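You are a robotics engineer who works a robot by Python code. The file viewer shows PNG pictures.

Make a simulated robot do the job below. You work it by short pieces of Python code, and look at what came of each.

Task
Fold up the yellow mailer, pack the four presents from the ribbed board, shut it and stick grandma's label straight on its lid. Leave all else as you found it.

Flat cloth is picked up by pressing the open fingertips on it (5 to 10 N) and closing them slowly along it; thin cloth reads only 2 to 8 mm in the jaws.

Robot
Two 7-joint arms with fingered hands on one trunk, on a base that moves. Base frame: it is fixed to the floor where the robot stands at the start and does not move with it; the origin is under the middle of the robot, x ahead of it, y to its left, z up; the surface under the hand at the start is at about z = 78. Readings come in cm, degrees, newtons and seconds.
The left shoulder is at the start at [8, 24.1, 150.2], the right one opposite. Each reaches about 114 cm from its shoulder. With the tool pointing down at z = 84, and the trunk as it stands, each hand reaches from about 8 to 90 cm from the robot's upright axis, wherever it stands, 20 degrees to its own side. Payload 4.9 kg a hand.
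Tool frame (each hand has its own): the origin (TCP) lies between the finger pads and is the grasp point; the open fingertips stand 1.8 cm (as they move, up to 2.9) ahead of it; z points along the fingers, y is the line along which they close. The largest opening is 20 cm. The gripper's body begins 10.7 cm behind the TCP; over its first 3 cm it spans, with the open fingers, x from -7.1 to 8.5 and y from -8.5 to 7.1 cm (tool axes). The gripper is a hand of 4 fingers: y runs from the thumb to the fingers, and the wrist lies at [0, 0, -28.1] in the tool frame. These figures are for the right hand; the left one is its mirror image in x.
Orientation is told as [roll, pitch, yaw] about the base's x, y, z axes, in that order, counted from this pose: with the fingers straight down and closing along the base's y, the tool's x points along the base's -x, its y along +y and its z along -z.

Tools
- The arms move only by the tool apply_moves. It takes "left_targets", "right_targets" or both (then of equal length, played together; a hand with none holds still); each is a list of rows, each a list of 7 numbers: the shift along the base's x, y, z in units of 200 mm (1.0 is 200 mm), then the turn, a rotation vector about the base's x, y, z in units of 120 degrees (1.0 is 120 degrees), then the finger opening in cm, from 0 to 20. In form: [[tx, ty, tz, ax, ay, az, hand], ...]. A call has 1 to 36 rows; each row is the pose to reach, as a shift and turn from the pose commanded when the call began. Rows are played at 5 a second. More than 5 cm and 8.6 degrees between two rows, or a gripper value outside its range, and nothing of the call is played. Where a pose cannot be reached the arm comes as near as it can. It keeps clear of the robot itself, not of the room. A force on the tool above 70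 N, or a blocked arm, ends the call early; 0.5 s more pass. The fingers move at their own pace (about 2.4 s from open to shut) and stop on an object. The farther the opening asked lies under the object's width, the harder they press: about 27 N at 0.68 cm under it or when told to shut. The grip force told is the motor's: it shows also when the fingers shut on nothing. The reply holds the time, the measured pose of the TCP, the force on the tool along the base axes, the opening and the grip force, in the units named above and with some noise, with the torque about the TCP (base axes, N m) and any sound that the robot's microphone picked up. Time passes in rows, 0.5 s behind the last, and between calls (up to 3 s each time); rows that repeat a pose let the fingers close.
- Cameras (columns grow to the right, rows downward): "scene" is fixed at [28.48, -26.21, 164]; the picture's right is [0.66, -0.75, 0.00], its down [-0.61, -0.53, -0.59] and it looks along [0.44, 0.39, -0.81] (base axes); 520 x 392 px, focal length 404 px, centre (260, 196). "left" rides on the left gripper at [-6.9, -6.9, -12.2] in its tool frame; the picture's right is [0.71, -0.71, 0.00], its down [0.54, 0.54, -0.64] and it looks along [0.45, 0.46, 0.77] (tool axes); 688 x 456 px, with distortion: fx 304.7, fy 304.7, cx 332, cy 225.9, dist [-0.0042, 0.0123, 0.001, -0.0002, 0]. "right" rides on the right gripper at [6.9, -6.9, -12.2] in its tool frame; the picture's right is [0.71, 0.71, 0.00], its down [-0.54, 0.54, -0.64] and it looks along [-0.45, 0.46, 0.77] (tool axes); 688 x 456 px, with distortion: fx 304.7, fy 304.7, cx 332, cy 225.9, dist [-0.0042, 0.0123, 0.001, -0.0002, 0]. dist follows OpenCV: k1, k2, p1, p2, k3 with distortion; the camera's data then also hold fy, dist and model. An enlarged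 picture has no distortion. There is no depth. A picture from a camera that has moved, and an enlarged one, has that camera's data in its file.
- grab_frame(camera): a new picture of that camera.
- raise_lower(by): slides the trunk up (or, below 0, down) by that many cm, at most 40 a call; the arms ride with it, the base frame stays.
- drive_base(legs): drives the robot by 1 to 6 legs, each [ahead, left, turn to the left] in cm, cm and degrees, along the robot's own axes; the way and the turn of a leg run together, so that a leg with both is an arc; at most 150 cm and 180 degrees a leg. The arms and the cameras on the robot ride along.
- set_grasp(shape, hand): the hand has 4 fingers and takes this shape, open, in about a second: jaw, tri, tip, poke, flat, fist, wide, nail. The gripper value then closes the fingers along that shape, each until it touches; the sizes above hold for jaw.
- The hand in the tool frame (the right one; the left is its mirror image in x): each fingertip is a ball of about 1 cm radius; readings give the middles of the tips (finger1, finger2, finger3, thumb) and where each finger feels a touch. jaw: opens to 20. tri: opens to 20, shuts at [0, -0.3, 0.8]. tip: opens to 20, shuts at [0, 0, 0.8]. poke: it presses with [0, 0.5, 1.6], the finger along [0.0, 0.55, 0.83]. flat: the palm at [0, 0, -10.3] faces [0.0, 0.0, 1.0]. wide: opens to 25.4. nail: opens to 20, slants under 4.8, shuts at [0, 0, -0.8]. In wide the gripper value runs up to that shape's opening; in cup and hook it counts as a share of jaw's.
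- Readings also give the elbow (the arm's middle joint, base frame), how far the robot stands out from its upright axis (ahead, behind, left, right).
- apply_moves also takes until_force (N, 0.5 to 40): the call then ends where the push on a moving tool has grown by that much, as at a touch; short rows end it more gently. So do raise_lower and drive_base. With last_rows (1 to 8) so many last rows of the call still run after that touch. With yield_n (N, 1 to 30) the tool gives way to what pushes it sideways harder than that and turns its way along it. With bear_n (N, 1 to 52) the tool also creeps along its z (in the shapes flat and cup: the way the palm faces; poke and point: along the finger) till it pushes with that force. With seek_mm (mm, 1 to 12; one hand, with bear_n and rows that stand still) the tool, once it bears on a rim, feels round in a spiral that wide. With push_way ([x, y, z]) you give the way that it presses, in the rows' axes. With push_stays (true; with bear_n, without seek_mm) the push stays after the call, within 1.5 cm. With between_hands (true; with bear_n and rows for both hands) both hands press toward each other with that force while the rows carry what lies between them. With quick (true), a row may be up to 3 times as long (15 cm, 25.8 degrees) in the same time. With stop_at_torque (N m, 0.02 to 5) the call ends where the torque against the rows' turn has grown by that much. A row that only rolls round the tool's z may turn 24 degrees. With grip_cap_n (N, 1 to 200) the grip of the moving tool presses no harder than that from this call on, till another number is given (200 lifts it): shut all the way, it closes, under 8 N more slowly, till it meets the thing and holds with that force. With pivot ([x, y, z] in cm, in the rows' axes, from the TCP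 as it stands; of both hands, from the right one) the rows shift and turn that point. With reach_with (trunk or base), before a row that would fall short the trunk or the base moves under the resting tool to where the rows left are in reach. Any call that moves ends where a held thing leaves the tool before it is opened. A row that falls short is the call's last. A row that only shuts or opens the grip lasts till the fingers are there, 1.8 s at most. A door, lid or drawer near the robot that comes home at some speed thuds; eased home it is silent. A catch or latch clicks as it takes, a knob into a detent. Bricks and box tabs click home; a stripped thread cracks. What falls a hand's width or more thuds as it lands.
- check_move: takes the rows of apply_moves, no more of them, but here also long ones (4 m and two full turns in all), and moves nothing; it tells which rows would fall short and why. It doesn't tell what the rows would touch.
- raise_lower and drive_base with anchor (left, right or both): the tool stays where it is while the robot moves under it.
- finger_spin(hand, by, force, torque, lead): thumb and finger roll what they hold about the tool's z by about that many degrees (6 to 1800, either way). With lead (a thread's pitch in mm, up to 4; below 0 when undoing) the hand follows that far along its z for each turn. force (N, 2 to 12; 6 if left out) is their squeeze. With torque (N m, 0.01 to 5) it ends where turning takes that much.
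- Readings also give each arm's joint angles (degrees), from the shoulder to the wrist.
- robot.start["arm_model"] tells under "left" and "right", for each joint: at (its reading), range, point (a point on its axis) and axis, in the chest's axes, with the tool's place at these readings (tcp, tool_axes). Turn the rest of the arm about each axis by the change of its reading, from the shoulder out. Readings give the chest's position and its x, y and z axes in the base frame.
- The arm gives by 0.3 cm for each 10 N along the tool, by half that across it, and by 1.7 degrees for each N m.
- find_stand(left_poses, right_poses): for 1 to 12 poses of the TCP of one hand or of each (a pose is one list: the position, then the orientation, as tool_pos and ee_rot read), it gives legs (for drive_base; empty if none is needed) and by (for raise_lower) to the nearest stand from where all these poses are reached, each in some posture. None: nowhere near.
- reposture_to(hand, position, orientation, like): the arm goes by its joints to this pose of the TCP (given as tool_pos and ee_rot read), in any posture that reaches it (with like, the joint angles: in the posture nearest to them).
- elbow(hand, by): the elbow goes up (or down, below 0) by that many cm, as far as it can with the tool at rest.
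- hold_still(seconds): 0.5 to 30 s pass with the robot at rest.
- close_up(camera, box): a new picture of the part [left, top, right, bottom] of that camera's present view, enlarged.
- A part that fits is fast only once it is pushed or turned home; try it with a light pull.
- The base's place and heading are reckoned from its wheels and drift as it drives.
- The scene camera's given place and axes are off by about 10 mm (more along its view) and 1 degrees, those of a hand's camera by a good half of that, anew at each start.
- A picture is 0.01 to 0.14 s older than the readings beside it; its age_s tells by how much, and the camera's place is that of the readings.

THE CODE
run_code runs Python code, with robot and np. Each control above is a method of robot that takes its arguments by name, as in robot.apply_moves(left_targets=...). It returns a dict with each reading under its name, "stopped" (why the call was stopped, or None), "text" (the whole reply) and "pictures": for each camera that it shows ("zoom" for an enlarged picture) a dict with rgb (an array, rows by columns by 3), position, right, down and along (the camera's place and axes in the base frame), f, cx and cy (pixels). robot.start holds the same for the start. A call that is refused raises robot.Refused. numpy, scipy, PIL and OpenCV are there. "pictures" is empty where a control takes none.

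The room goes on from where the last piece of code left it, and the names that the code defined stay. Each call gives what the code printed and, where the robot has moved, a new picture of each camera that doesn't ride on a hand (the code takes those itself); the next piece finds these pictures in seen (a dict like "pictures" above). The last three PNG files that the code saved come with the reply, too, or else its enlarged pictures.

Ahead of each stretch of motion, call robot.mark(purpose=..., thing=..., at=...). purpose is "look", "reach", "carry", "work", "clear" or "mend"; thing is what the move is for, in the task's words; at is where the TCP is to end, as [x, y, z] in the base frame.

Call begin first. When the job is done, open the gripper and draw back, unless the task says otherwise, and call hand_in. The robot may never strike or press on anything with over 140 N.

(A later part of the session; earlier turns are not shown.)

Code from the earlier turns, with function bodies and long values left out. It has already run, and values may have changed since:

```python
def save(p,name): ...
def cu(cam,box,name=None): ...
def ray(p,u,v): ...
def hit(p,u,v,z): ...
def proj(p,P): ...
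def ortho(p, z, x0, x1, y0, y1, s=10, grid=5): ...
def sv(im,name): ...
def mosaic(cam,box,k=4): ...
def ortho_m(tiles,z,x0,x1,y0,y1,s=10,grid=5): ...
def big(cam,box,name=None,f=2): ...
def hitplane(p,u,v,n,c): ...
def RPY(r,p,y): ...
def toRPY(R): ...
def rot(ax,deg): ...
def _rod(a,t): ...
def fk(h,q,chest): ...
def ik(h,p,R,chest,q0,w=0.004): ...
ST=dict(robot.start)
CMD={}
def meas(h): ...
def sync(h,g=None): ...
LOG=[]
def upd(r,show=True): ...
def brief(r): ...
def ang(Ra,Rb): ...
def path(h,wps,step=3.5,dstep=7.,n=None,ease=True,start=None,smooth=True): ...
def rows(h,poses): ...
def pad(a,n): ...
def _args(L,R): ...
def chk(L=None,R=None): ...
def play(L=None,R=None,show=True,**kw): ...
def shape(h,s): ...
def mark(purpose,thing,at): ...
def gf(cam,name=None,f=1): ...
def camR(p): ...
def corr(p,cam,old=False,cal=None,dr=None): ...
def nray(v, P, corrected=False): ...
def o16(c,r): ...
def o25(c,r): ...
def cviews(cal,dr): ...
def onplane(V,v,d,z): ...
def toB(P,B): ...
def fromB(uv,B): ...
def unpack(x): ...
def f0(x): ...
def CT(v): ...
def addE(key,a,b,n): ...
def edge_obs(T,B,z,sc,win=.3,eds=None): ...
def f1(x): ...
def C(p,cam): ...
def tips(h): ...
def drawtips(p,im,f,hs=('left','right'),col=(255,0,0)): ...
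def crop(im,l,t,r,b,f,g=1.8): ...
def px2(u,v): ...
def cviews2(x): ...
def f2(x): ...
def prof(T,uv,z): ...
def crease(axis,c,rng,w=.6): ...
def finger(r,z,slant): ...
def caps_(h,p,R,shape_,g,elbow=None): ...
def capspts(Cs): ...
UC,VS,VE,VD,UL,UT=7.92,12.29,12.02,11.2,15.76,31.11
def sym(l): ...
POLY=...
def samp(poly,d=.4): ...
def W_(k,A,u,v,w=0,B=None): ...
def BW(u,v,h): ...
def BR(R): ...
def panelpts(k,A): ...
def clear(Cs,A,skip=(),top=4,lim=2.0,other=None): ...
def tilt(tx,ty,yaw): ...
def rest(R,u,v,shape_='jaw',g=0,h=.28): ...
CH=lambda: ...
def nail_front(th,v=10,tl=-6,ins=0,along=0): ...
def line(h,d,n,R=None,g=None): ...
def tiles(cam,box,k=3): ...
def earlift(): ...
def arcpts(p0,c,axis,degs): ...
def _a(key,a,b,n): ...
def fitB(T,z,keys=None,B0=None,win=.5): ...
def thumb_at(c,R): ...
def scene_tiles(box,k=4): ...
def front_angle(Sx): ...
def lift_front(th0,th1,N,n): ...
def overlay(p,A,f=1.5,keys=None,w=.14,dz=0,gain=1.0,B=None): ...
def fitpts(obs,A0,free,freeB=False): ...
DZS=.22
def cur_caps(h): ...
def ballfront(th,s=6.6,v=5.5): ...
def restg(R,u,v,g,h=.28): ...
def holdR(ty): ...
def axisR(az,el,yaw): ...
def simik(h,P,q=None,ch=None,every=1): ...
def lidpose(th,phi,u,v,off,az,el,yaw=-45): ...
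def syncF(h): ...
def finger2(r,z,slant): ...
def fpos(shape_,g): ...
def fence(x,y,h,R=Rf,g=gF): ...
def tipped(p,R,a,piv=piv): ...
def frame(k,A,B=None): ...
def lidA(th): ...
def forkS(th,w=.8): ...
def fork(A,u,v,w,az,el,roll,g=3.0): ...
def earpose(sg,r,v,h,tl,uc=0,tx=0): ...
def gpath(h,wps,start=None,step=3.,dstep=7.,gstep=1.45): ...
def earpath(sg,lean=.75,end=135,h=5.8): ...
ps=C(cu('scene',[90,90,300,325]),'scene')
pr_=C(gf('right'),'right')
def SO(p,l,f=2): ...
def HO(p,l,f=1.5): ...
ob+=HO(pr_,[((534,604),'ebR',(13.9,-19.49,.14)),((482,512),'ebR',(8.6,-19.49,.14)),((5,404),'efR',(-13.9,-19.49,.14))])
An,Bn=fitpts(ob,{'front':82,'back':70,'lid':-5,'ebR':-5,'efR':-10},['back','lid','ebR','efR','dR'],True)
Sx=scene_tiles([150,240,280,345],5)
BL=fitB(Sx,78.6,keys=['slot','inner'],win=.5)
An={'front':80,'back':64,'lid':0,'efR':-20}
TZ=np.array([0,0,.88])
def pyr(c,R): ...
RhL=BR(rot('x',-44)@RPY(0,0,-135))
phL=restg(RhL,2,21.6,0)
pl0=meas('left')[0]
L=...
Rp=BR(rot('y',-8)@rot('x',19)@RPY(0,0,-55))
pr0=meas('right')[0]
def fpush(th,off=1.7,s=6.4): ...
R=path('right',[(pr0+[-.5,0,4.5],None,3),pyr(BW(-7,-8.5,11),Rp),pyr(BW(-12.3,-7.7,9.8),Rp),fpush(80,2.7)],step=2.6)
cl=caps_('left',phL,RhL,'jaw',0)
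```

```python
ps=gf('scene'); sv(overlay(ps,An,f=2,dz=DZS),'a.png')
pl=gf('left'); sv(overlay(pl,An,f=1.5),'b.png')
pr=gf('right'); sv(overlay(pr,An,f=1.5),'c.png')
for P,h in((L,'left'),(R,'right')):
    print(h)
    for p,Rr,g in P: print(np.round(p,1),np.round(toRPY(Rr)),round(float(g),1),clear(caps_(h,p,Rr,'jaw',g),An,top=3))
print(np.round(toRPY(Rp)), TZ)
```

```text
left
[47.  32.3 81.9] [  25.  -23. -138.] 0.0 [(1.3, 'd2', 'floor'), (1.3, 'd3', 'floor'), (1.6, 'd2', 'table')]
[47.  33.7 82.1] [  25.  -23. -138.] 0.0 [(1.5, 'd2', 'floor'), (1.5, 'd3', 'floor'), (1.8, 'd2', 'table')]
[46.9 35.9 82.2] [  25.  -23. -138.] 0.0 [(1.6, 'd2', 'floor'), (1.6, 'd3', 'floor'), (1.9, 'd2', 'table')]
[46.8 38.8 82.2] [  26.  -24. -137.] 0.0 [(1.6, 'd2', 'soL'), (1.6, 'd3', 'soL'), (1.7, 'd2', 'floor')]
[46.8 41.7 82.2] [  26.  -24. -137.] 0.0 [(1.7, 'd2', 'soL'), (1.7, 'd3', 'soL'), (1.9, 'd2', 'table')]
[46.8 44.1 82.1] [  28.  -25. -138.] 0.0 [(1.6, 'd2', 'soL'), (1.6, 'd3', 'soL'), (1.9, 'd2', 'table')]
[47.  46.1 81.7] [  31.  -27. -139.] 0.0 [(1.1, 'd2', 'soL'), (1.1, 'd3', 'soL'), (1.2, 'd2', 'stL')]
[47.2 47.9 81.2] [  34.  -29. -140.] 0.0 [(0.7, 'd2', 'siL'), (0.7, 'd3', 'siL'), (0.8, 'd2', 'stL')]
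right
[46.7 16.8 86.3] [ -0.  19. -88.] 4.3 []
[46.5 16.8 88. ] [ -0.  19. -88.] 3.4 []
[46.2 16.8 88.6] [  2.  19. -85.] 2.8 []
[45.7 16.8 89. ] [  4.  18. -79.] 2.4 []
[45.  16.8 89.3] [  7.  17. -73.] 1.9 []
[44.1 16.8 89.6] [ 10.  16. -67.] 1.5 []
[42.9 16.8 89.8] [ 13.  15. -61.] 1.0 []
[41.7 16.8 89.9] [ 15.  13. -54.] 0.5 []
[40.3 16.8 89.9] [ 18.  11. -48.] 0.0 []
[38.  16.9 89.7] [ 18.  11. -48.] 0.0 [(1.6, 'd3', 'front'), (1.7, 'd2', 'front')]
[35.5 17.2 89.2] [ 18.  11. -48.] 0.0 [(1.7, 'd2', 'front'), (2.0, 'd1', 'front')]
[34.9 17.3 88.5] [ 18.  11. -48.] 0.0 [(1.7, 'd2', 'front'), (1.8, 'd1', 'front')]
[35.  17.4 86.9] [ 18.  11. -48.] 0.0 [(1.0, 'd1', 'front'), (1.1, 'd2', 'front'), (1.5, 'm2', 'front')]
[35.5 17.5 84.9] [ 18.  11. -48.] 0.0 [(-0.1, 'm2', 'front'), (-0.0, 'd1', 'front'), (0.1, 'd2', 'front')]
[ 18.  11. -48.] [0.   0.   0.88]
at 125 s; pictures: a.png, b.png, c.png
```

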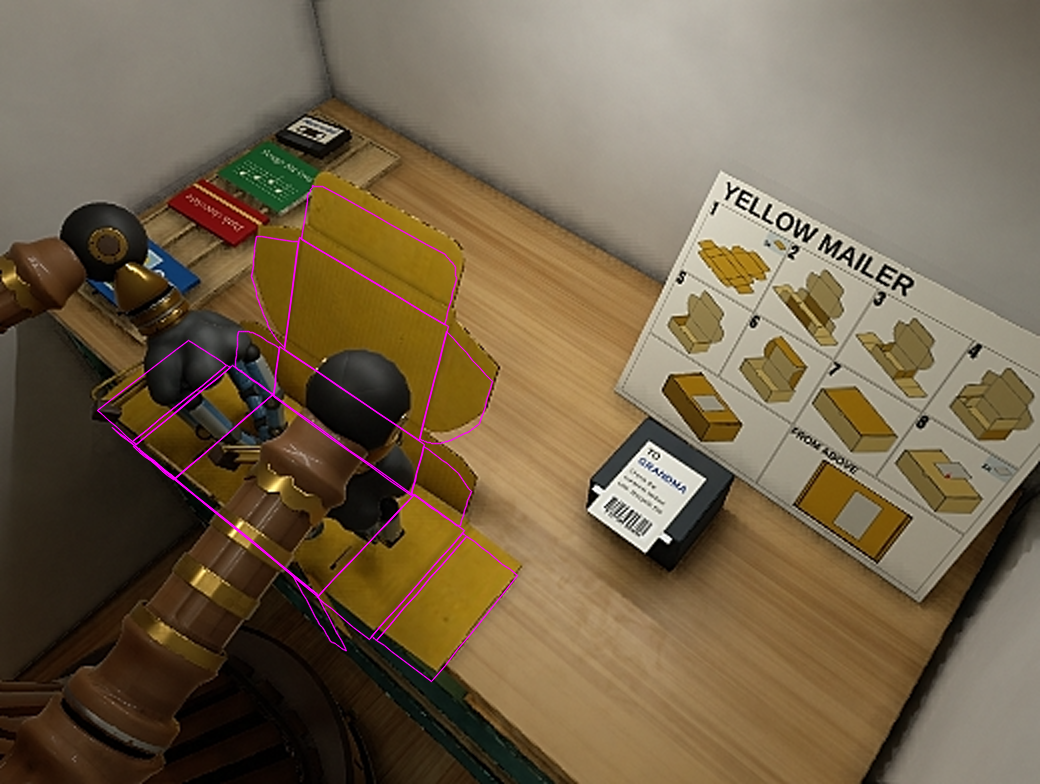

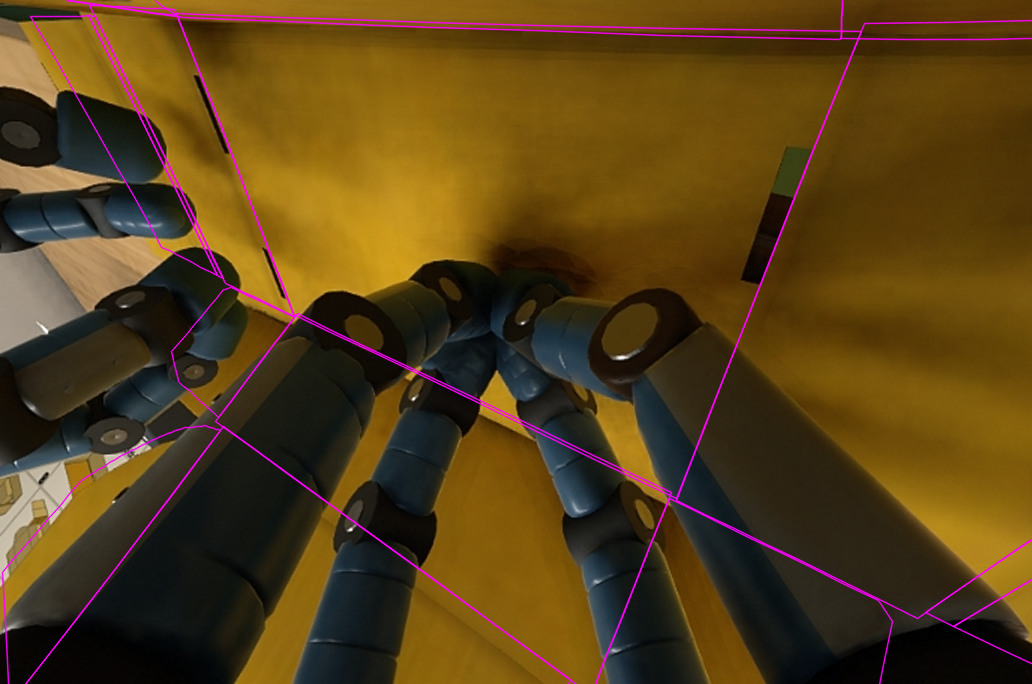

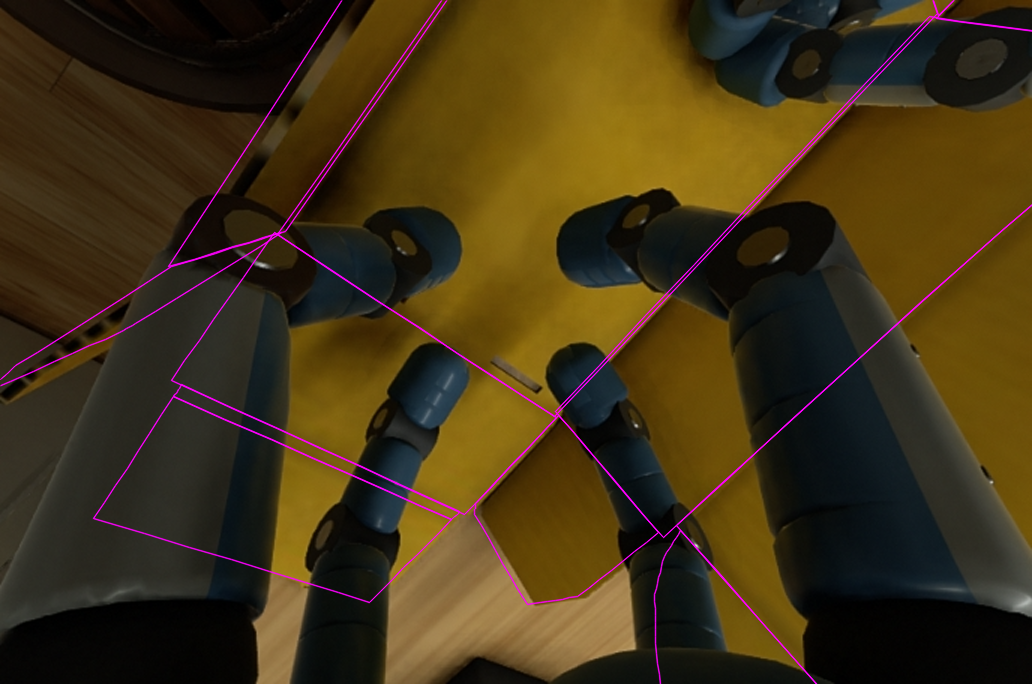

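```python
print(len(LOG))
print(LOG[-1].keys())
for i,r in enumerate(LOG):
    if 'left_tool_pos' in r:
        f=lambda k:np.round(r.get(k,[0]),1).tolist()
        print(i,r.get('time'),'L',f('left_tool_pos'),f('left_ee_rot'),f('left_opening') if 'left_opening' in r else '',f('left_ft_force'),'| R',f('right_tool_pos'),f('right_ee_rot'),f('right_opening') if 'right_opening' in r else '',f('right_ft_force'))
```

```text
50
dict_keys(['stopped', 'text', 'clock', 'left_tool_pos', 'left_ee_rot', 'left_ft_force', 'left_mean force', 'left_still pressing with', 'left_moment', 'left_opening', 'left_grasp_force', 'left_shape', 'left_fingertips', 'left_joint angles', 'left_elbow', 'right_tool_pos', 'right_ee_rot', 'right_ft_force', 'right_mean force', 'right_moment', 'right_opening', 'right_grasp_force', 'right_shape', 'right_fingertips', 'right_joint angles', 'right_elbow', "right joints allow a turn about the tool's z of", 'trunk travel left (down, up)', 'robot x, y, heading', 'stands out', 'chest position', 'chest axes'])
0 None L [51.9, 62.6, 95.8] [-0.1, 0.2, 0.0] 20.0 [-0.1, -0.5, -0.7] | R [58.7, -1.4, 94.2] [-0.1, 0.1, -0.1] 20.0 [-0.5, -0.5, -1.1]
1 None L [47.0, 48.0, 87.3] [-0.1, -0.3, -89.8] 4.6 [-1.0, -0.3, -1.0] | R [58.7, -1.4, 94.2] [-0.1, 0.1, -0.1] 20.0 [-0.8, -0.3, -0.2]
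2 None L [46.4, 49.3, 87.3] [-0.1, -0.3, -89.2] 4.7 [0.3, -0.1, 0.0] | R [65.6, 28.1, 94.0] [-0.1, 0.2, 0.6] 20.0 [0.2, 0.1, 0.0]
3 None L [49.1, 37.3, 80.6] [6.2, 0.3, -89.6] 4.7 [0.3, 0.1, -0.4] | R [65.2, 18.8, 82.0] [19.3, 23.9, -40.9] 0.0 [-0.1, 0.5, 0.4]
4 None L [49.1, 37.3, 80.6] [6.2, 0.3, -89.6] 4.7 [-0.1, -0.7, 0.2] | R [65.1, 18.8, 80.6] [19.4, 24.0, -40.9] 0.0 [0.6, -0.2, 6.6]
5 None L [49.1, 37.4, 78.6] [6.1, 0.2, -89.6] 4.7 [-0.2, -0.4, 0.6] | R [65.1, 18.8, 80.6] [19.2, 24.1, -41.0] 0.0 [-2.8, -1.8, 13.3]
6 None L [50.2, 37.6, 78.5] [6.1, 0.2, -89.6] 4.6 [-0.4, -0.5, 1.5] | R [65.1, 18.8, 80.6] [19.4, 23.9, -41.0] 0.0 [-1.8, -1.5, 13.0]
7 None L [50.4, 37.5, 78.5] [5.9, 0.2, -89.8] 4.6 [-4.2, 2.4, 2.0] | R [65.1, 18.8, 80.6] [19.3, 24.0, -41.1] 0.0 [-1.0, -1.3, 13.2]
8 None L [50.8, 37.4, 81.0] [6.3, 0.2, -89.6] 4.6 [0.5, 1.1, -0.1] | R [65.2, 18.9, 80.5] [19.4, 23.9, -40.9] 0.0 [-0.7, -0.4, 14.4]
9 None L [50.7, 37.4, 80.9] [6.3, 0.2, -89.6] 4.6 [0.0, -0.5, -0.3] | R [65.2, 18.9, 80.5] [19.3, 24.1, -40.9] 0.0 [-2.0, -2.1, 26.2]
10 None L [49.5, 37.4, 78.4] [4.1, -0.1, -90.1] 4.6 [-0.7, -0.1, 1.8] | R [65.2, 18.9, 80.5] [19.3, 24.1, -40.9] 0.0 [-1.6, -1.6, 25.0]
11 None L [50.5, 37.4, 78.5] [4.2, -0.1, -90.1] 4.7 [-2.0, 0.9, 2.0] | R [65.2, 18.9, 80.5] [19.3, 24.1, -40.9] 0.0 [-1.9, -1.2, 24.5]
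12 None L [50.7, 37.3, 78.8] [3.9, -0.1, -90.3] 4.7 [-5.3, 1.2, -0.2] | R [65.2, 18.9, 80.5] [19.5, 24.1, -40.9] 0.0 [-1.3, -1.9, 24.2]
13 None L [52.2, 37.3, 81.4] [3.9, -0.2, -90.2] 4.7 [0.2, -0.4, 0.5] | R [65.2, 18.9, 80.5] [19.5, 24.1, -40.9] 0.0 [-0.7, -1.6, 23.8]
14 None L [50.3, 35.6, 80.2] [4.1, -0.1, -90.7] 6.1 [0.2, -1.4, -0.3] | R [65.2, 18.9, 80.5] [19.5, 24.1, -40.9] 0.0 [-1.7, -1.3, 24.7]
15 None L [50.2, 35.7, 79.5] [4.1, -0.1, -90.7] 6.2 [-0.5, -0.6, 0.0] | R [65.2, 18.9, 80.5] [19.5, 24.1, -40.9] 0.0 [-1.3, -1.3, 23.3]
16 None L [48.8, 33.0, 79.6] [4.2, 1.0, -136.0] 5.0 [0.5, 0.4, -0.7] | R [65.2, 18.9, 80.5] [19.5, 24.1, -40.9] 0.0 [-2.2, -0.9, 25.0]
17 None L [48.6, 33.0, 79.2] [4.3, 1.1, -135.7] 5.0 [0.3, 0.1, 0.8] | R [65.2, 18.9, 80.5] [19.5, 24.1, -40.9] 0.0 [-0.7, -0.1, 24.7]
18 None L [49.9, 33.1, 78.8] [4.0, 1.0, -135.6] 5.4 [-7.0, -1.3, 5.2] | R [65.2, 18.9, 80.5] [19.5, 23.9, -40.9] 0.0 [-0.7, -1.0, 20.8]
19 None L [50.0, 33.0, 80.0] [4.3, 1.2, -135.6] 5.4 [-6.5, -0.7, -1.1] | R [65.1, 18.7, 80.4] [19.5, 23.9, -40.9] 0.0 [-0.6, -0.7, 23.4]
20 None L [50.6, 33.0, 82.0] [4.0, 1.0, -135.4] 5.4 [-12.1, 0.1, 0.0] | R [65.1, 18.7, 80.4] [19.5, 23.9, -40.9] 0.0 [-1.3, -1.4, 23.3]
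21 None L [52.8, 33.0, 84.3] [4.4, 1.3, -136.0] 5.2 [0.1, 0.7, -0.1] | R [65.1, 18.7, 80.4] [19.5, 24.1, -40.9] 0.0 [-3.0, -1.5, 21.8]
22 None L [60.0, 30.4, 84.8] [14.9, -0.1, -135.7] 4.8 [-4.2, -0.2, 0.4] | R [65.1, 18.7, 80.4] [19.4, 24.1, -40.8] 0.0 [-1.0, -0.9, 23.8]
23 None L [56.1, 30.5, 84.7] [15.1, 0.1, -135.8] 4.8 [-0.3, -0.8, -0.1] | R [65.1, 18.7, 80.4] [19.4, 24.1, -40.8] 0.0 [-1.6, -0.8, 24.6]
24 None L [60.8, 30.3, 84.2] [14.7, 0.0, -135.7] 4.9 [-5.1, 0.6, 1.4] | R [65.1, 18.7, 80.4] [19.5, 24.0, -40.7] 0.0 [-0.9, -1.6, 24.9]
25 None L [55.7, 30.7, 85.6] [15.0, 0.2, -135.8] 4.8 [0.4, -0.7, 0.0] | R [65.1, 18.7, 80.4] [19.5, 24.0, -40.9] 0.0 [-1.5, -0.2, 24.3]
26 None L [61.8, 30.5, 84.0] [14.7, 0.1, -135.8] 4.8 [-4.9, 0.1, 1.7] | R [65.1, 18.7, 80.4] [19.5, 24.0, -40.9] 0.0 [-1.5, -2.1, 24.5]
27 None L [56.0, 30.7, 86.1] [15.0, 0.2, -135.9] 4.8 [-0.2, -0.7, -0.1] | R [65.1, 18.7, 80.4] [19.5, 24.0, -40.9] 0.0 [-1.1, -0.2, 25.8]
28 None L [61.7, 45.8, 93.2] [16.1, -15.4, -136.9] 4.8 [0.6, 0.2, -0.7] | R [65.1, 18.7, 80.4] [19.5, 23.9, -40.9] 0.0 [-1.3, -1.5, 24.3]
29 None L [61.7, 45.8, 93.2] [16.1, -15.4, -136.9] 19.1 [0.4, 0.1, 0.1] | R [65.1, 18.7, 80.4] [19.5, 23.9, -40.9] 0.0 [-2.3, -1.3, 23.7]
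30 None L [70.0, 50.1, 87.0] [35.3, -30.1, -144.7] 4.2 [-0.5, -0.3, -0.2] | R [61.1, 16.9, 81.0] [37.9, 31.6, -33.8] 2.7 [1.5, 0.6, 4.3]
31 None L [70.1, 49.9, 86.9] [35.1, -30.0, -144.6] 0.0 [0.7, 0.1, -1.0] | R [45.3, 16.4, 81.2] [46.6, 35.4, -29.6] 2.5 [5.8, -0.8, 13.1]
32 None L [70.1, 49.9, 86.9] [35.1, -30.0, -144.6] 0.0 [0.2, 0.5, 0.2] | R [53.3, 18.4, 87.6] [48.3, 21.5, -28.6] 2.6 [0.4, -0.1, 0.0]
33 None L [70.1, 49.9, 86.9] [35.1, -30.0, -144.6] 0.0 [-0.5, 0.2, -0.5] | R [57.5, 31.2, 87.6] [1.1, -1.2, -45.0] 2.6 [0.0, 0.3, 0.2]
34 None L [70.1, 49.9, 86.9] [35.1, -30.0, -144.6] 0.0 [0.4, 0.9, 0.3] | R [45.5, 29.5, 81.4] [1.1, -1.2, -45.0] 14.3 [0.0, -0.1, -0.6]
35 None L [70.1, 49.9, 86.9] [35.1, -30.0, -144.6] 0.0 [-0.1, 0.1, -0.2] | R [45.3, 29.5, 80.8] [8.5, -7.8, -45.2] 14.5 [-1.8, 0.5, 4.7]
36 None L [67.3, 37.9, 83.0] [-58.5, -48.7, -22.7] 3.0 [-0.8, 0.6, -0.1] | R [45.3, 29.5, 80.8] [8.6, -7.7, -45.4] 14.6 [-2.0, 1.1, 4.5]
37 None L [66.1, 38.0, 84.5] [-45.0, -62.6, -39.5] 3.0 [-0.1, -0.1, -2.5] | R [46.0, 29.4, 80.5] [-1.7, 1.7, -45.0] 14.4 [-1.9, 1.2, 7.6]
38 None L [66.0, 38.0, 84.5] [-45.1, -62.8, -39.5] 3.0 [0.4, -0.3, -2.9] | R [46.0, 29.4, 80.4] [-0.7, 0.9, -45.0] 14.4 [-3.1, 0.9, 18.8]
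39 None L [56.6, 37.6, 91.9] [56.9, -53.5, -150.4] 3.0 [1.9, -1.2, -1.7] | R [46.0, 29.4, 80.3] [-0.7, 0.6, -45.0] 14.5 [-7.5, -0.5, 22.3]
40 None L [64.0, 38.0, 87.6] [-10.6, -70.8, -76.7] 3.0 [0.2, 0.4, -0.7] | R [45.9, 29.4, 80.3] [-0.6, 0.6, -45.0] 14.5 [-6.3, -0.5, 21.3]
41 None L [64.1, 37.8, 87.4] [-10.9, -70.8, -76.5] 3.0 [0.5, 0.3, -0.3] | R [45.7, 9.3, 80.6] [38.3, 33.5, -30.7] 0.0 [-0.3, -1.2, 2.8]
42 None L [64.1, 37.9, 87.4] [-10.8, -70.8, -76.5] 3.0 [-0.6, 0.2, 0.3] | R [45.7, 9.3, 80.4] [38.5, 33.5, -30.4] 0.0 [-5.0, -1.7, 25.8]
43 None L [43.9, 37.4, 87.7] [71.2, 0.8, -178.5] 3.0 [0.8, 1.0, 1.1] | R [45.7, 9.3, 80.4] [38.6, 33.5, -30.3] 0.0 [-4.3, -1.5, 26.0]
44 None L [54.4, 37.5, 92.2] [63.8, -43.0, -159.5] 3.0 [0.0, -0.1, 0.2] | R [45.7, 9.3, 80.4] [38.6, 33.7, -30.3] 0.0 [-5.5, -0.4, 26.4]
45 None L [57.4, 37.7, 91.3] [-10.8, -70.9, -76.6] 3.0 [3.0, -0.4, 4.7] | R [45.7, 9.3, 80.4] [38.6, 33.7, -30.3] 0.0 [-5.5, -0.1, 26.6]
46 None L [46.6, 31.3, 81.1] [24.7, -22.7, -137.9] 0.0 [0.2, 0.6, 0.5] | R [45.7, 9.3, 80.4] [38.7, 33.5, -30.3] 0.0 [-4.5, -0.7, 25.7]
47 None L [46.6, 31.5, 80.4] [24.9, -22.9, -138.1] 0.0 [-4.0, 1.0, 19.5] | R [45.7, 9.3, 80.4] [38.7, 33.3, -30.3] 0.0 [-1.6, -0.1, 25.6]
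48 None L [46.9, 31.4, 80.6] [24.9, -22.8, -138.1] 0.0 [-2.5, 2.4, 19.5] | R [47.1, 8.0, 84.3] [-0.3, 19.1, -88.2] 19.6 [-0.8, -0.3, 1.3]
49 None L [46.9, 31.4, 80.5] [25.0, -22.8, -138.2] 0.0 [-1.2, 2.0, 18.3] | R [46.9, 16.8, 83.8] [-0.6, 19.0, -88.2] 5.1 [0.0, -0.7, 0.3]
at 125 s; pictures: none, as the robot has not moved
```

```python
def tipc(h,p,R,g,shape_='jaw'):
    f=fpos(shape_,g)[0][3]; return np.array([[f[0],0,f[1]],[0,f[0],f[1]],[-f[0],0,f[1]],[0,-f[0],f[1]]])@R.T+p
pm,Rm=meas('left'); T=tipc('left',pm,Rm,0); print(T.round(2), np.array(ST['left_fingertips']) if not isinstance(ST['left_fingertips'],dict) else ST['left_fingertips'])
pc,Rc,_=CMD['left']
Tc=tipc('left',pc,Rc,0); i=[k for k in np.argsort(Tc[:,2])[:2]]; k=max(i,key=lambda k:Tc[k,0]); print(k,Tc[k])
for d in (10,15,20,25):
    Rn=BR(rot('y',d))@BR(np.eye(3)).T@Rc
    tn=tipc('left',np.zeros(3),Rn,0)[k]; pn=Tc[k]-tn+np.array([np.radians(d)*.92,0,0])
    print(d,pn.round(2),np.round(toRPY(Rn)),clear(caps_('left',pn,Rn,'jaw',0),dict(An,front=133),skip=('floor','table'),lim=3))
    simik('left',[(pn,Rn,0)])
for th in (80,100,120,132):
    p,Rr,g=fpush(th); print(th,p.round(1),clear(caps_('right',p,Rr,'jaw',0),dict(An,front=th),lim=3,other=caps_('left',pn,Rn,'jaw',0)))
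```

```text
[[47.61 31.49 79.42]
 [47.65 30.31 80.19]
 [46.24 30.26 80.19]
 [46.2  31.44 79.42]] [[-1.04  0.11  1.  ]
 [-0.01  0.98  0.89]
 [ 1.    0.25  0.89]
 [-0.05 -0.77  0.77]]
0 [47.37579323 31.54422865 78.88188753]
10 [47.04 31.43 80.11] [  18.  -31. -135.] [(-0.9, 'p3', 'efL'), (-0.9, 'p3', 'front'), (-0.4, 'm3', 'front'), (-0.1, 'm3', 'efL')]
   0 [47.  31.4 80.1] [ -7 -12  -2 104  35 -94 -29] 0.0 [ 10.  53. 106.]
   0 [47.  31.4 80.1] [ -7 -12  -2 104  35 -94 -29] 0.0 [ 10.  53. 106.]
15 [47.23 31.43 80.15] [  14.  -34. -133.] [(-0.5, 'p3', 'front'), (-0.3, 'p3', 'efL'), (-0.2, 'm3', 'front'), (0.0, 'm3', 'efL')]
   0 [47.2 31.4 80.2] [ -6  -9  -2 100  36 -98 -27] 0.0 [ 12.  53. 106.]
   0 [47.2 31.4 80.2] [ -6  -9  -2 100  36 -98 -27] 0.0 [ 12.  53. 106.]
20 [47.42 31.44 80.18] [   9.  -38. -130.] [(-0.1, 'p3', 'front'), (0.0, 'm3', 'front'), (0.1, 'p3', 'efL'), (0.3, 'm3', 'efL')]
   0 [47.4 31.4 80.2] [  -6   -6   -2   97   38 -102  -25] 0.0 [ 14.  53. 105.]
   0 [47.4 31.4 80.2] [  -6   -6   -2   97   38 -102  -25] 0.0 [ 14.  53. 105.]
25 [47.62 31.45 80.2 ] [   5.  -41. -127.] [(0.3, 'p3', 'front'), (0.4, 'm3', 'front'), (0.6, 'p3', 'efL'), (0.7, 'm3', 'efL')]
   0 [47.6 31.4 80.2] [  -6   -3   -1   93   39 -105  -23] 0.0 [ 16.  53. 105.]
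   0 [47.6 31.4 80.2] [  -6   -3   -1   93   39 -105  -23] 0.0 [ 16.  53. 105.]
80 [36.5 17.6 85.1] [(-0.9, 'd1', 'front'), (-0.8, 'd2', 'front'), (-0.8, 'm2', 'front'), (0.2, 'm2', 'efR')]
100 [38.7 17.7 85.7] [(-0.3, 'd1', 'front'), (-0.2, 'd2', 'front'), (-0.1, 'm2', 'front'), (0.8, 'm2', 'efR')]
120 [41.  17.9 85.5] [(-0.1, 'd2', 'front'), (-0.0, 'd1', 'front'), (0.7, 'm2', 'front'), (1.0, 'd3', 'front')]
132 [42.2 18.  85. ] [(-0.1, 'd2', 'front'), (0.1, 'd1', 'front'), (0.9, 'd3', 'front'), (1.1, 'd0', 'front')]
at 125 s; pictures: none, as the robot has not moved
```

```python
for u,tx in ((3,8),(3.5,8),(3.5,12),(4,8),(4,12)):
    Rn=BR(tilt(tx,33,-135)); pn=restg(Rn,u,6,0)
    print(u,tx,pn.round(2),np.round(toRPY(Rn)),clear(caps_('left',pn,Rn,'jaw',0),dict(An,front=133,back=66),skip=('floor','table'),lim=3,top=5))
```

```text
3 8 [49.45 32.16 80.48] [  20.  -28. -136.] [(0.9, 'p2', 'back'), (0.9, 'p2', 'ebL'), (1.0, 'm2', 'back'), (1.1, 'm2', 'ebL'), (1.2, 'p3', 'front')]
3.5 8 [49.95 32.19 80.48] [  20.  -28. -136.] [(0.4, 'p2', 'back'), (0.5, 'p2', 'ebL'), (0.6, 'm2', 'back'), (0.6, 'm2', 'ebL'), (1.5, 'k2', 'dL')]
3.5 12 [50.01 32.19 80.51] [  17.  -30. -136.] [(0.1, 'p2', 'back'), (0.2, 'p2', 'ebL'), (0.3, 'm2', 'back'), (0.4, 'm2', 'ebL'), (0.7, 'k2', 'dL')]
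4 8 [50.44 32.23 80.48] [  20.  -28. -136.] [(-0.0, 'p2', 'back'), (0.1, 'm2', 'back'), (0.1, 'p2', 'ebL'), (0.2, 'm2', 'ebL'), (1.0, 'k2', 'dL')]
4 12 [50.51 32.23 80.51] [  17.  -30. -136.] [(-0.3, 'p2', 'back'), (-0.3, 'p2', 'ebL'), (-0.2, 'm2', 'back'), (-0.1, 'm2', 'ebL'), (0.2, 'k2', 'dL')]
at 125 s; pictures: none, as the robot has not moved
```

```python
def press(p,R,F):
    F=np.array([0,0,float(F)]); a=R[:,2]; return p-(.015*F+.015*(F@a)*a)
RnL=BR(tilt(6,33,-135)); pnL=restg(RnL,3.1,6,0); pnL[2]+=79.42-tipc('left',pnL,RnL,0)[:,2].min()
print(pnL,clear(caps_('left',pnL,RnL,'jaw',0),dict(An,front=133,back=66),skip=('floor','table'),lim=3,top=5))
pm,Rm=meas('left')
L=[(pm+[0.1,0,.5],Rm,0)]+path('left',[(pnL+[0,0,.7],RnL,0)],start=(pm+[0.1,0,.5],Rm,0),n=3)+[(pnL+[0,0,.1],RnL,0),(press(pnL,RnL,10),RnL,0),(press(pnL,RnL,20),RnL,0)]
R2_=R[:-1]+[fpush(80,3.0)]
print(clear(caps_('right',*R2_[-1][:2],'jaw',0),An))
chk(L,R2_)
mark('reach','front wall of the yellow mailer',R2_[-1][0])
r=play(L,R2_)
pr=gf('right'); sv(overlay(pr,An,f=1.5),'c.png')
ps=gf('scene'); sv(overlay(ps,An,f=2,dz=DZS),'a.png')
```

```text
[49.51472377 32.166804   80.60089904] [(1.0, 'p2', 'back'), (1.1, 'p2', 'ebL'), (1.2, 'm2', 'back'), (1.2, 'm2', 'ebL'), (1.2, 'p3', 'front')]
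[(0.2, 'd1', 'front'), (0.2, 'm2', 'front'), (0.3, 'd2', 'front'), (0.5, 'm1', 'front')]
check: every row is in reach
left fingertips at the last pose, as now bent (base frame): [[48.9, 30.7, 79.4], [50.2, 30.9, 79.4], [50.2, 32.0, 78.7], [48.9, 31.9, 78.9]]
right fingertips at the last pose, as now bent (base frame): [[32.9, 20.2, 84.3], [37.9, 19.8, 84.7], [37.5, 15.1, 83.0], [32.5, 15.5, 82.6]]
t 127.9 stopped: None | left joints allow a turn about the tool's z of: [140.0, -210.0] / right joints allow a turn about the tool's z of: [80.0, -220.0]
   L [49.65, 32.16, 80.48] [21.0, -26.6, -136.4] F [-4.1, 3.5, 19.3] op 0.0 gf 27.1 q [-7, -11, -2, 104, 33, -92, -32] el [10, 54, 105]
   R [35.2, 17.5, 84.52] [17.4, 10.7, -48.2] F [-0.8, -0.1, 0.2] op 0.04 gf 27.1 q [-22, -38, 5, 131, 20, -82, -22] el [-7, -5, 112]
at 128 s; pictures: scene, c.png, a.png
```

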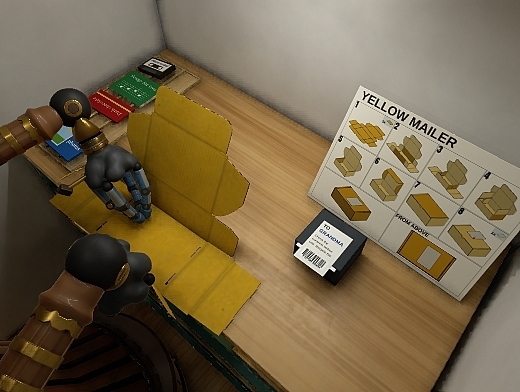

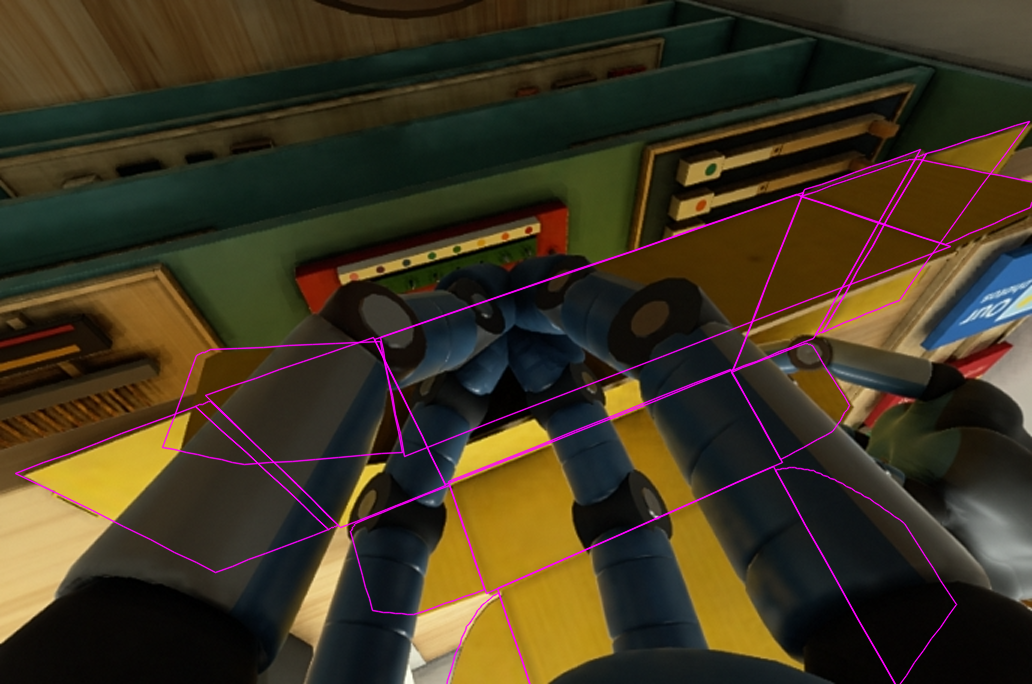

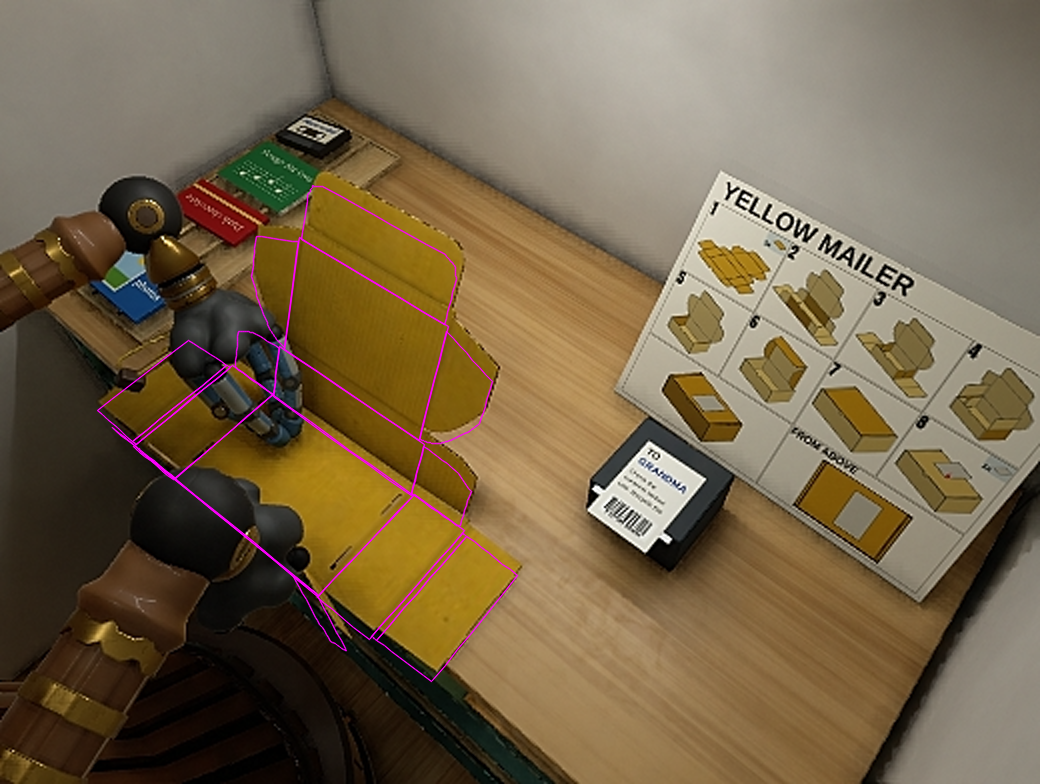

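```python
R=path('right',[fpush(88,2.2),fpush(100,1.85),fpush(112,1.75),fpush(122,1.7),fpush(132,1.7)],step=1.3)
print(len(R))
mark('work','front wall of the yellow mailer',R[-1][0])
r=play(None,R)
pl=gf('left'); Af=dict(An,front=132); sv(overlay(pl,Af,f=1.5),'b.png')
ps=gf('scene'); sv(overlay(ps,Af,f=2,dz=DZS),'a.png')
pr=gf('right'); sv(overlay(pr,Af,f=1.5),'c.png')
```

```text
7
t 129.6 stopped: None | right joints allow a turn about the tool's z of: [110.0, -210.0]
   L [49.88, 31.97, 80.43] [21.3, -26.4, -136.5] F [-1.7, 0.5, 19.3] op 0.0 gf 26.9 q [-7, -11, -2, 104, 33, -91, -32] el [10, 54, 105]
   R [42.26, 17.61, 84.6] [17.3, 10.8, -48.3] F [-4.6, 0.2, 1.3] op 0.04 gf 26.8 q [-22, -28, 9, 126, 21, -88, -24] el [-1, -2, 109]
at 130 s; pictures: scene, b.png, a.png, c.png
```

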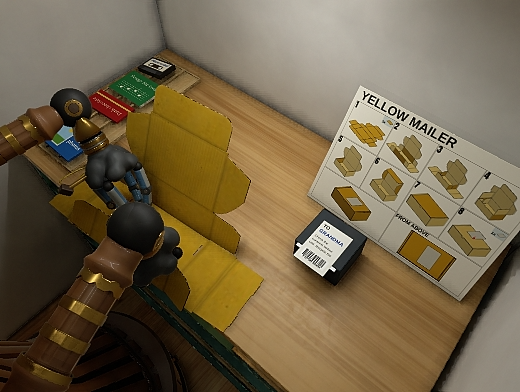

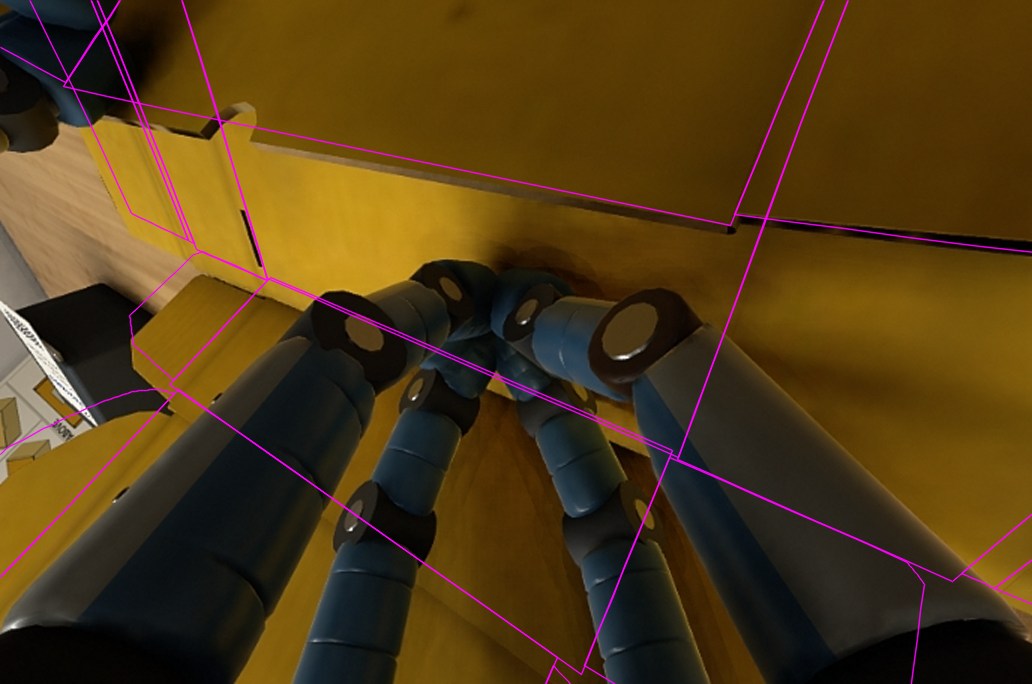

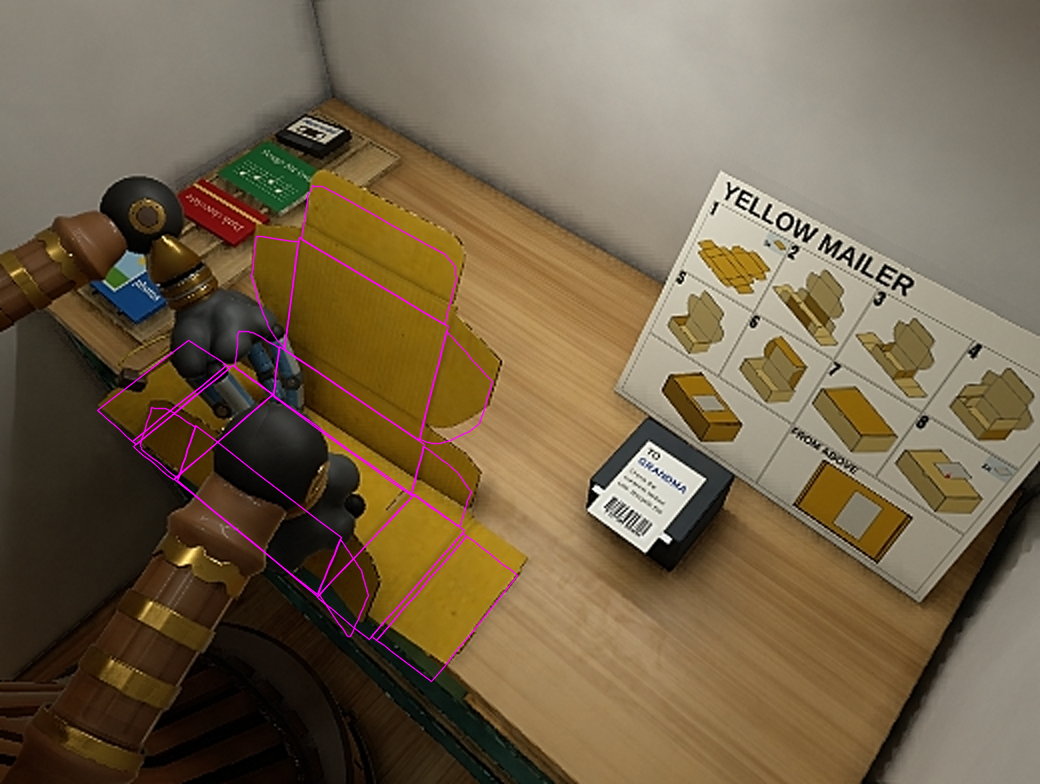

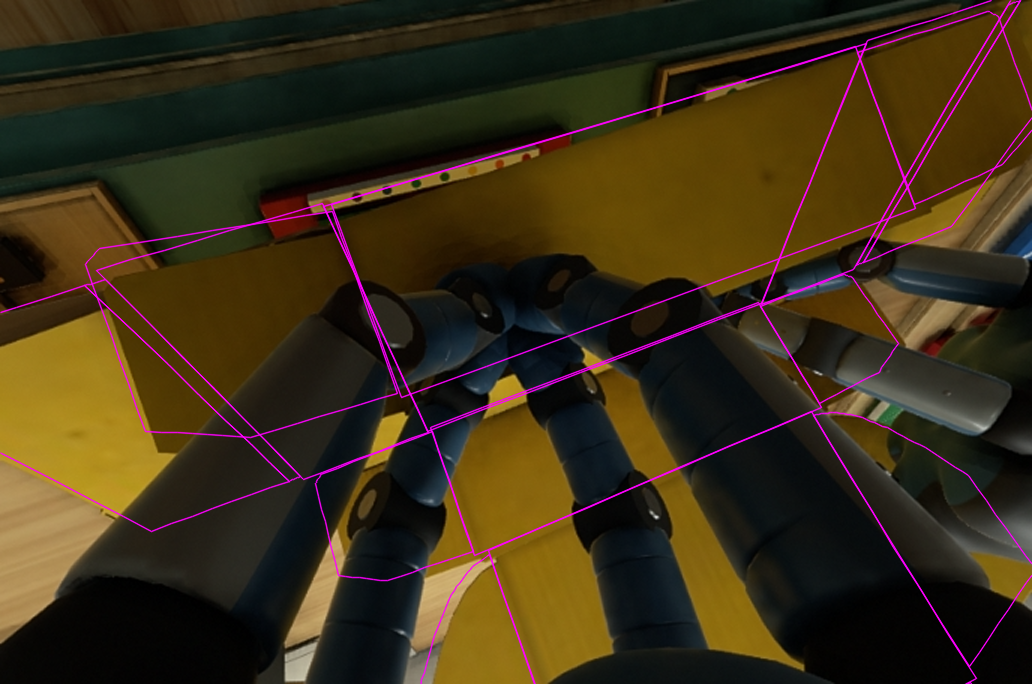

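```python
print(POLY.keys())
for k in ('front','efR','soR','stR','siR','dR','tuck','lid'): print(k,np.round(POLY[k],2).tolist())
z=cu('scene',[130,220,280,350]); print(z['rgb'].shape); sv(overlay(z,Af,f=2,dz=DZS,gain=1.3),'a.png')
```

```text
dict_keys(['floor', 'front', 'back', 'lid', 'tuck', 'ebL', 'efL', 'soL', 'stL', 'siL', 'dL', 'ebR', 'efR', 'soR', 'stR', 'siR', 'dR'])
front [[-15.7, 12.02], [-7.92, 12.02], [-7.92, -12.02], [-15.7, -12.02]]
efR [[-8.2, -12.02], [-8.2, -19.05], [-8.6, -19.49], [-13.9, -19.49], [-15.15, -17.0], [-15.5, -12.02]]
soR [[-8.05, -12.29], [-8.05, -20.14], [8.05, -20.14], [8.05, -12.29]]
stR [[-7.62, -20.14], [-7.62, -20.82], [7.62, -20.82], [7.62, -20.14]]
siR [[-7.62, -20.82], [-7.35, -28.42], [7.35, -28.42], [7.62, -20.82]]
dR [[16.0, -11.2], [16.3, -12.5], [17.1, -13.9], [18.4, -15.2], [20.3, -16.7], [22.6, -18.1], [28.1, -18.1], [30.55, -11.2]]
tuck [[31.11, 10.75], [36.5, 10.75], [37.8, 10.2], [38.38, 8.8], [38.38, -8.8], [37.8, -10.2], [36.5, -10.75], [31.11, -10.75]]
lid [[15.76, 11.2], [31.11, 11.2], [31.11, -11.2], [15.76, -11.2]]
(392, 520, 3)
at 130 s; pictures: a.png
```

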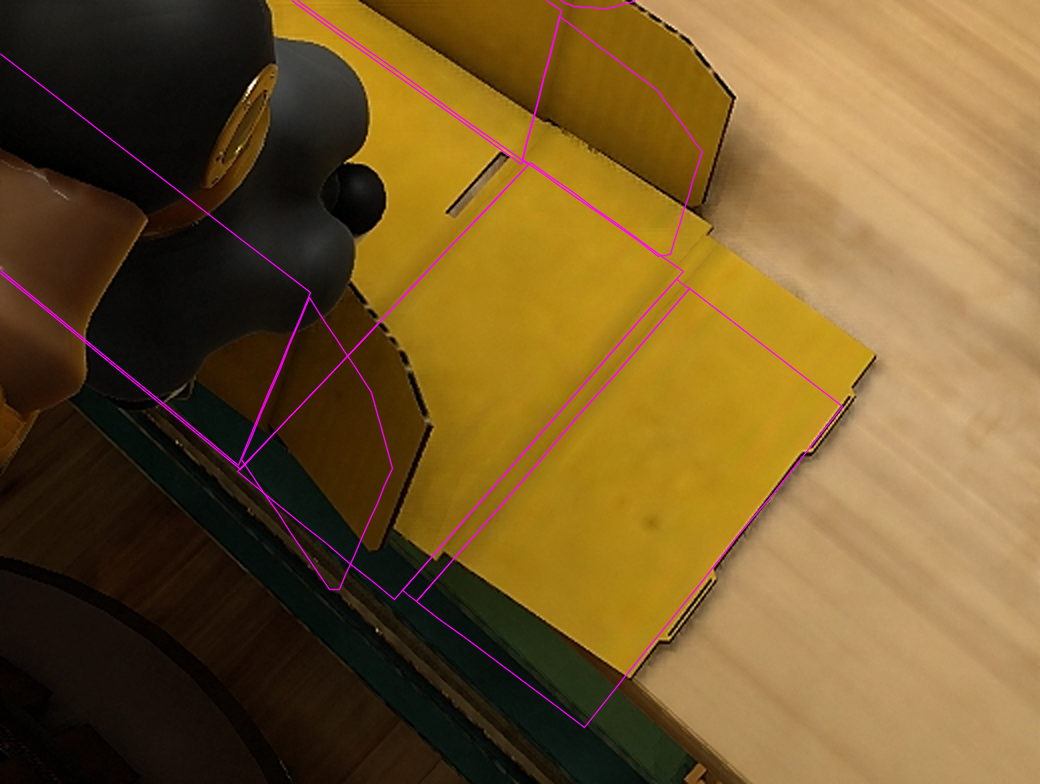

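```python
zc=C(z,'scene'); plc=C(pl,'left'); prc=C(pr,'right'); psc=C(ps,'scene')
obs=SO(zc,[((875,357),'siR',(7.35,-28.42,.14)),((631,677),'siR',(-7.35,-28.42,.14)),((712,230),'soR',(8.05,-20.14,.14)),((436,558),'soR',(-8.05,-20.14,.14)),((733,98),'ebR',(13.9,-19.49,.14)),((428,428),'efR',(-13.9,-19.49,-.14))])
obs+=HO(plc,[((733,228),'front',(-15.7,12.02,.14)),((252,141),'front',(-15.7,-12.02,.14))])+HO(prc,[((930,211),'front',(-15.7,12.02,-.14)),((402,411),'front',(-15.7,-12.02,-.14))])
obs+=SO(psc,[((99,410),'siL',(-7.35,28.42,.14))])
Af,Bf=fitpts(obs,Af,['front','back','efR'],True)
sv(overlay(zc,Af,f=2,dz=DZS,gain=1.3,B=Bf),'a.png'); sv(overlay(psc,Af,f=2,dz=DZS,gain=1.3,B=Bf),'b.png'); sv(overlay(prc,Af,f=1.5,gain=1.3,B=Bf),'c.png')
```

```text
{'front': np.float64(155.2), 'back': np.float64(54.6), 'lid': 0, 'efR': np.float64(-26.8)} [46.61 26.08  5.86] res 3.94
at 130 s; pictures: a.png, b.png, c.png
```

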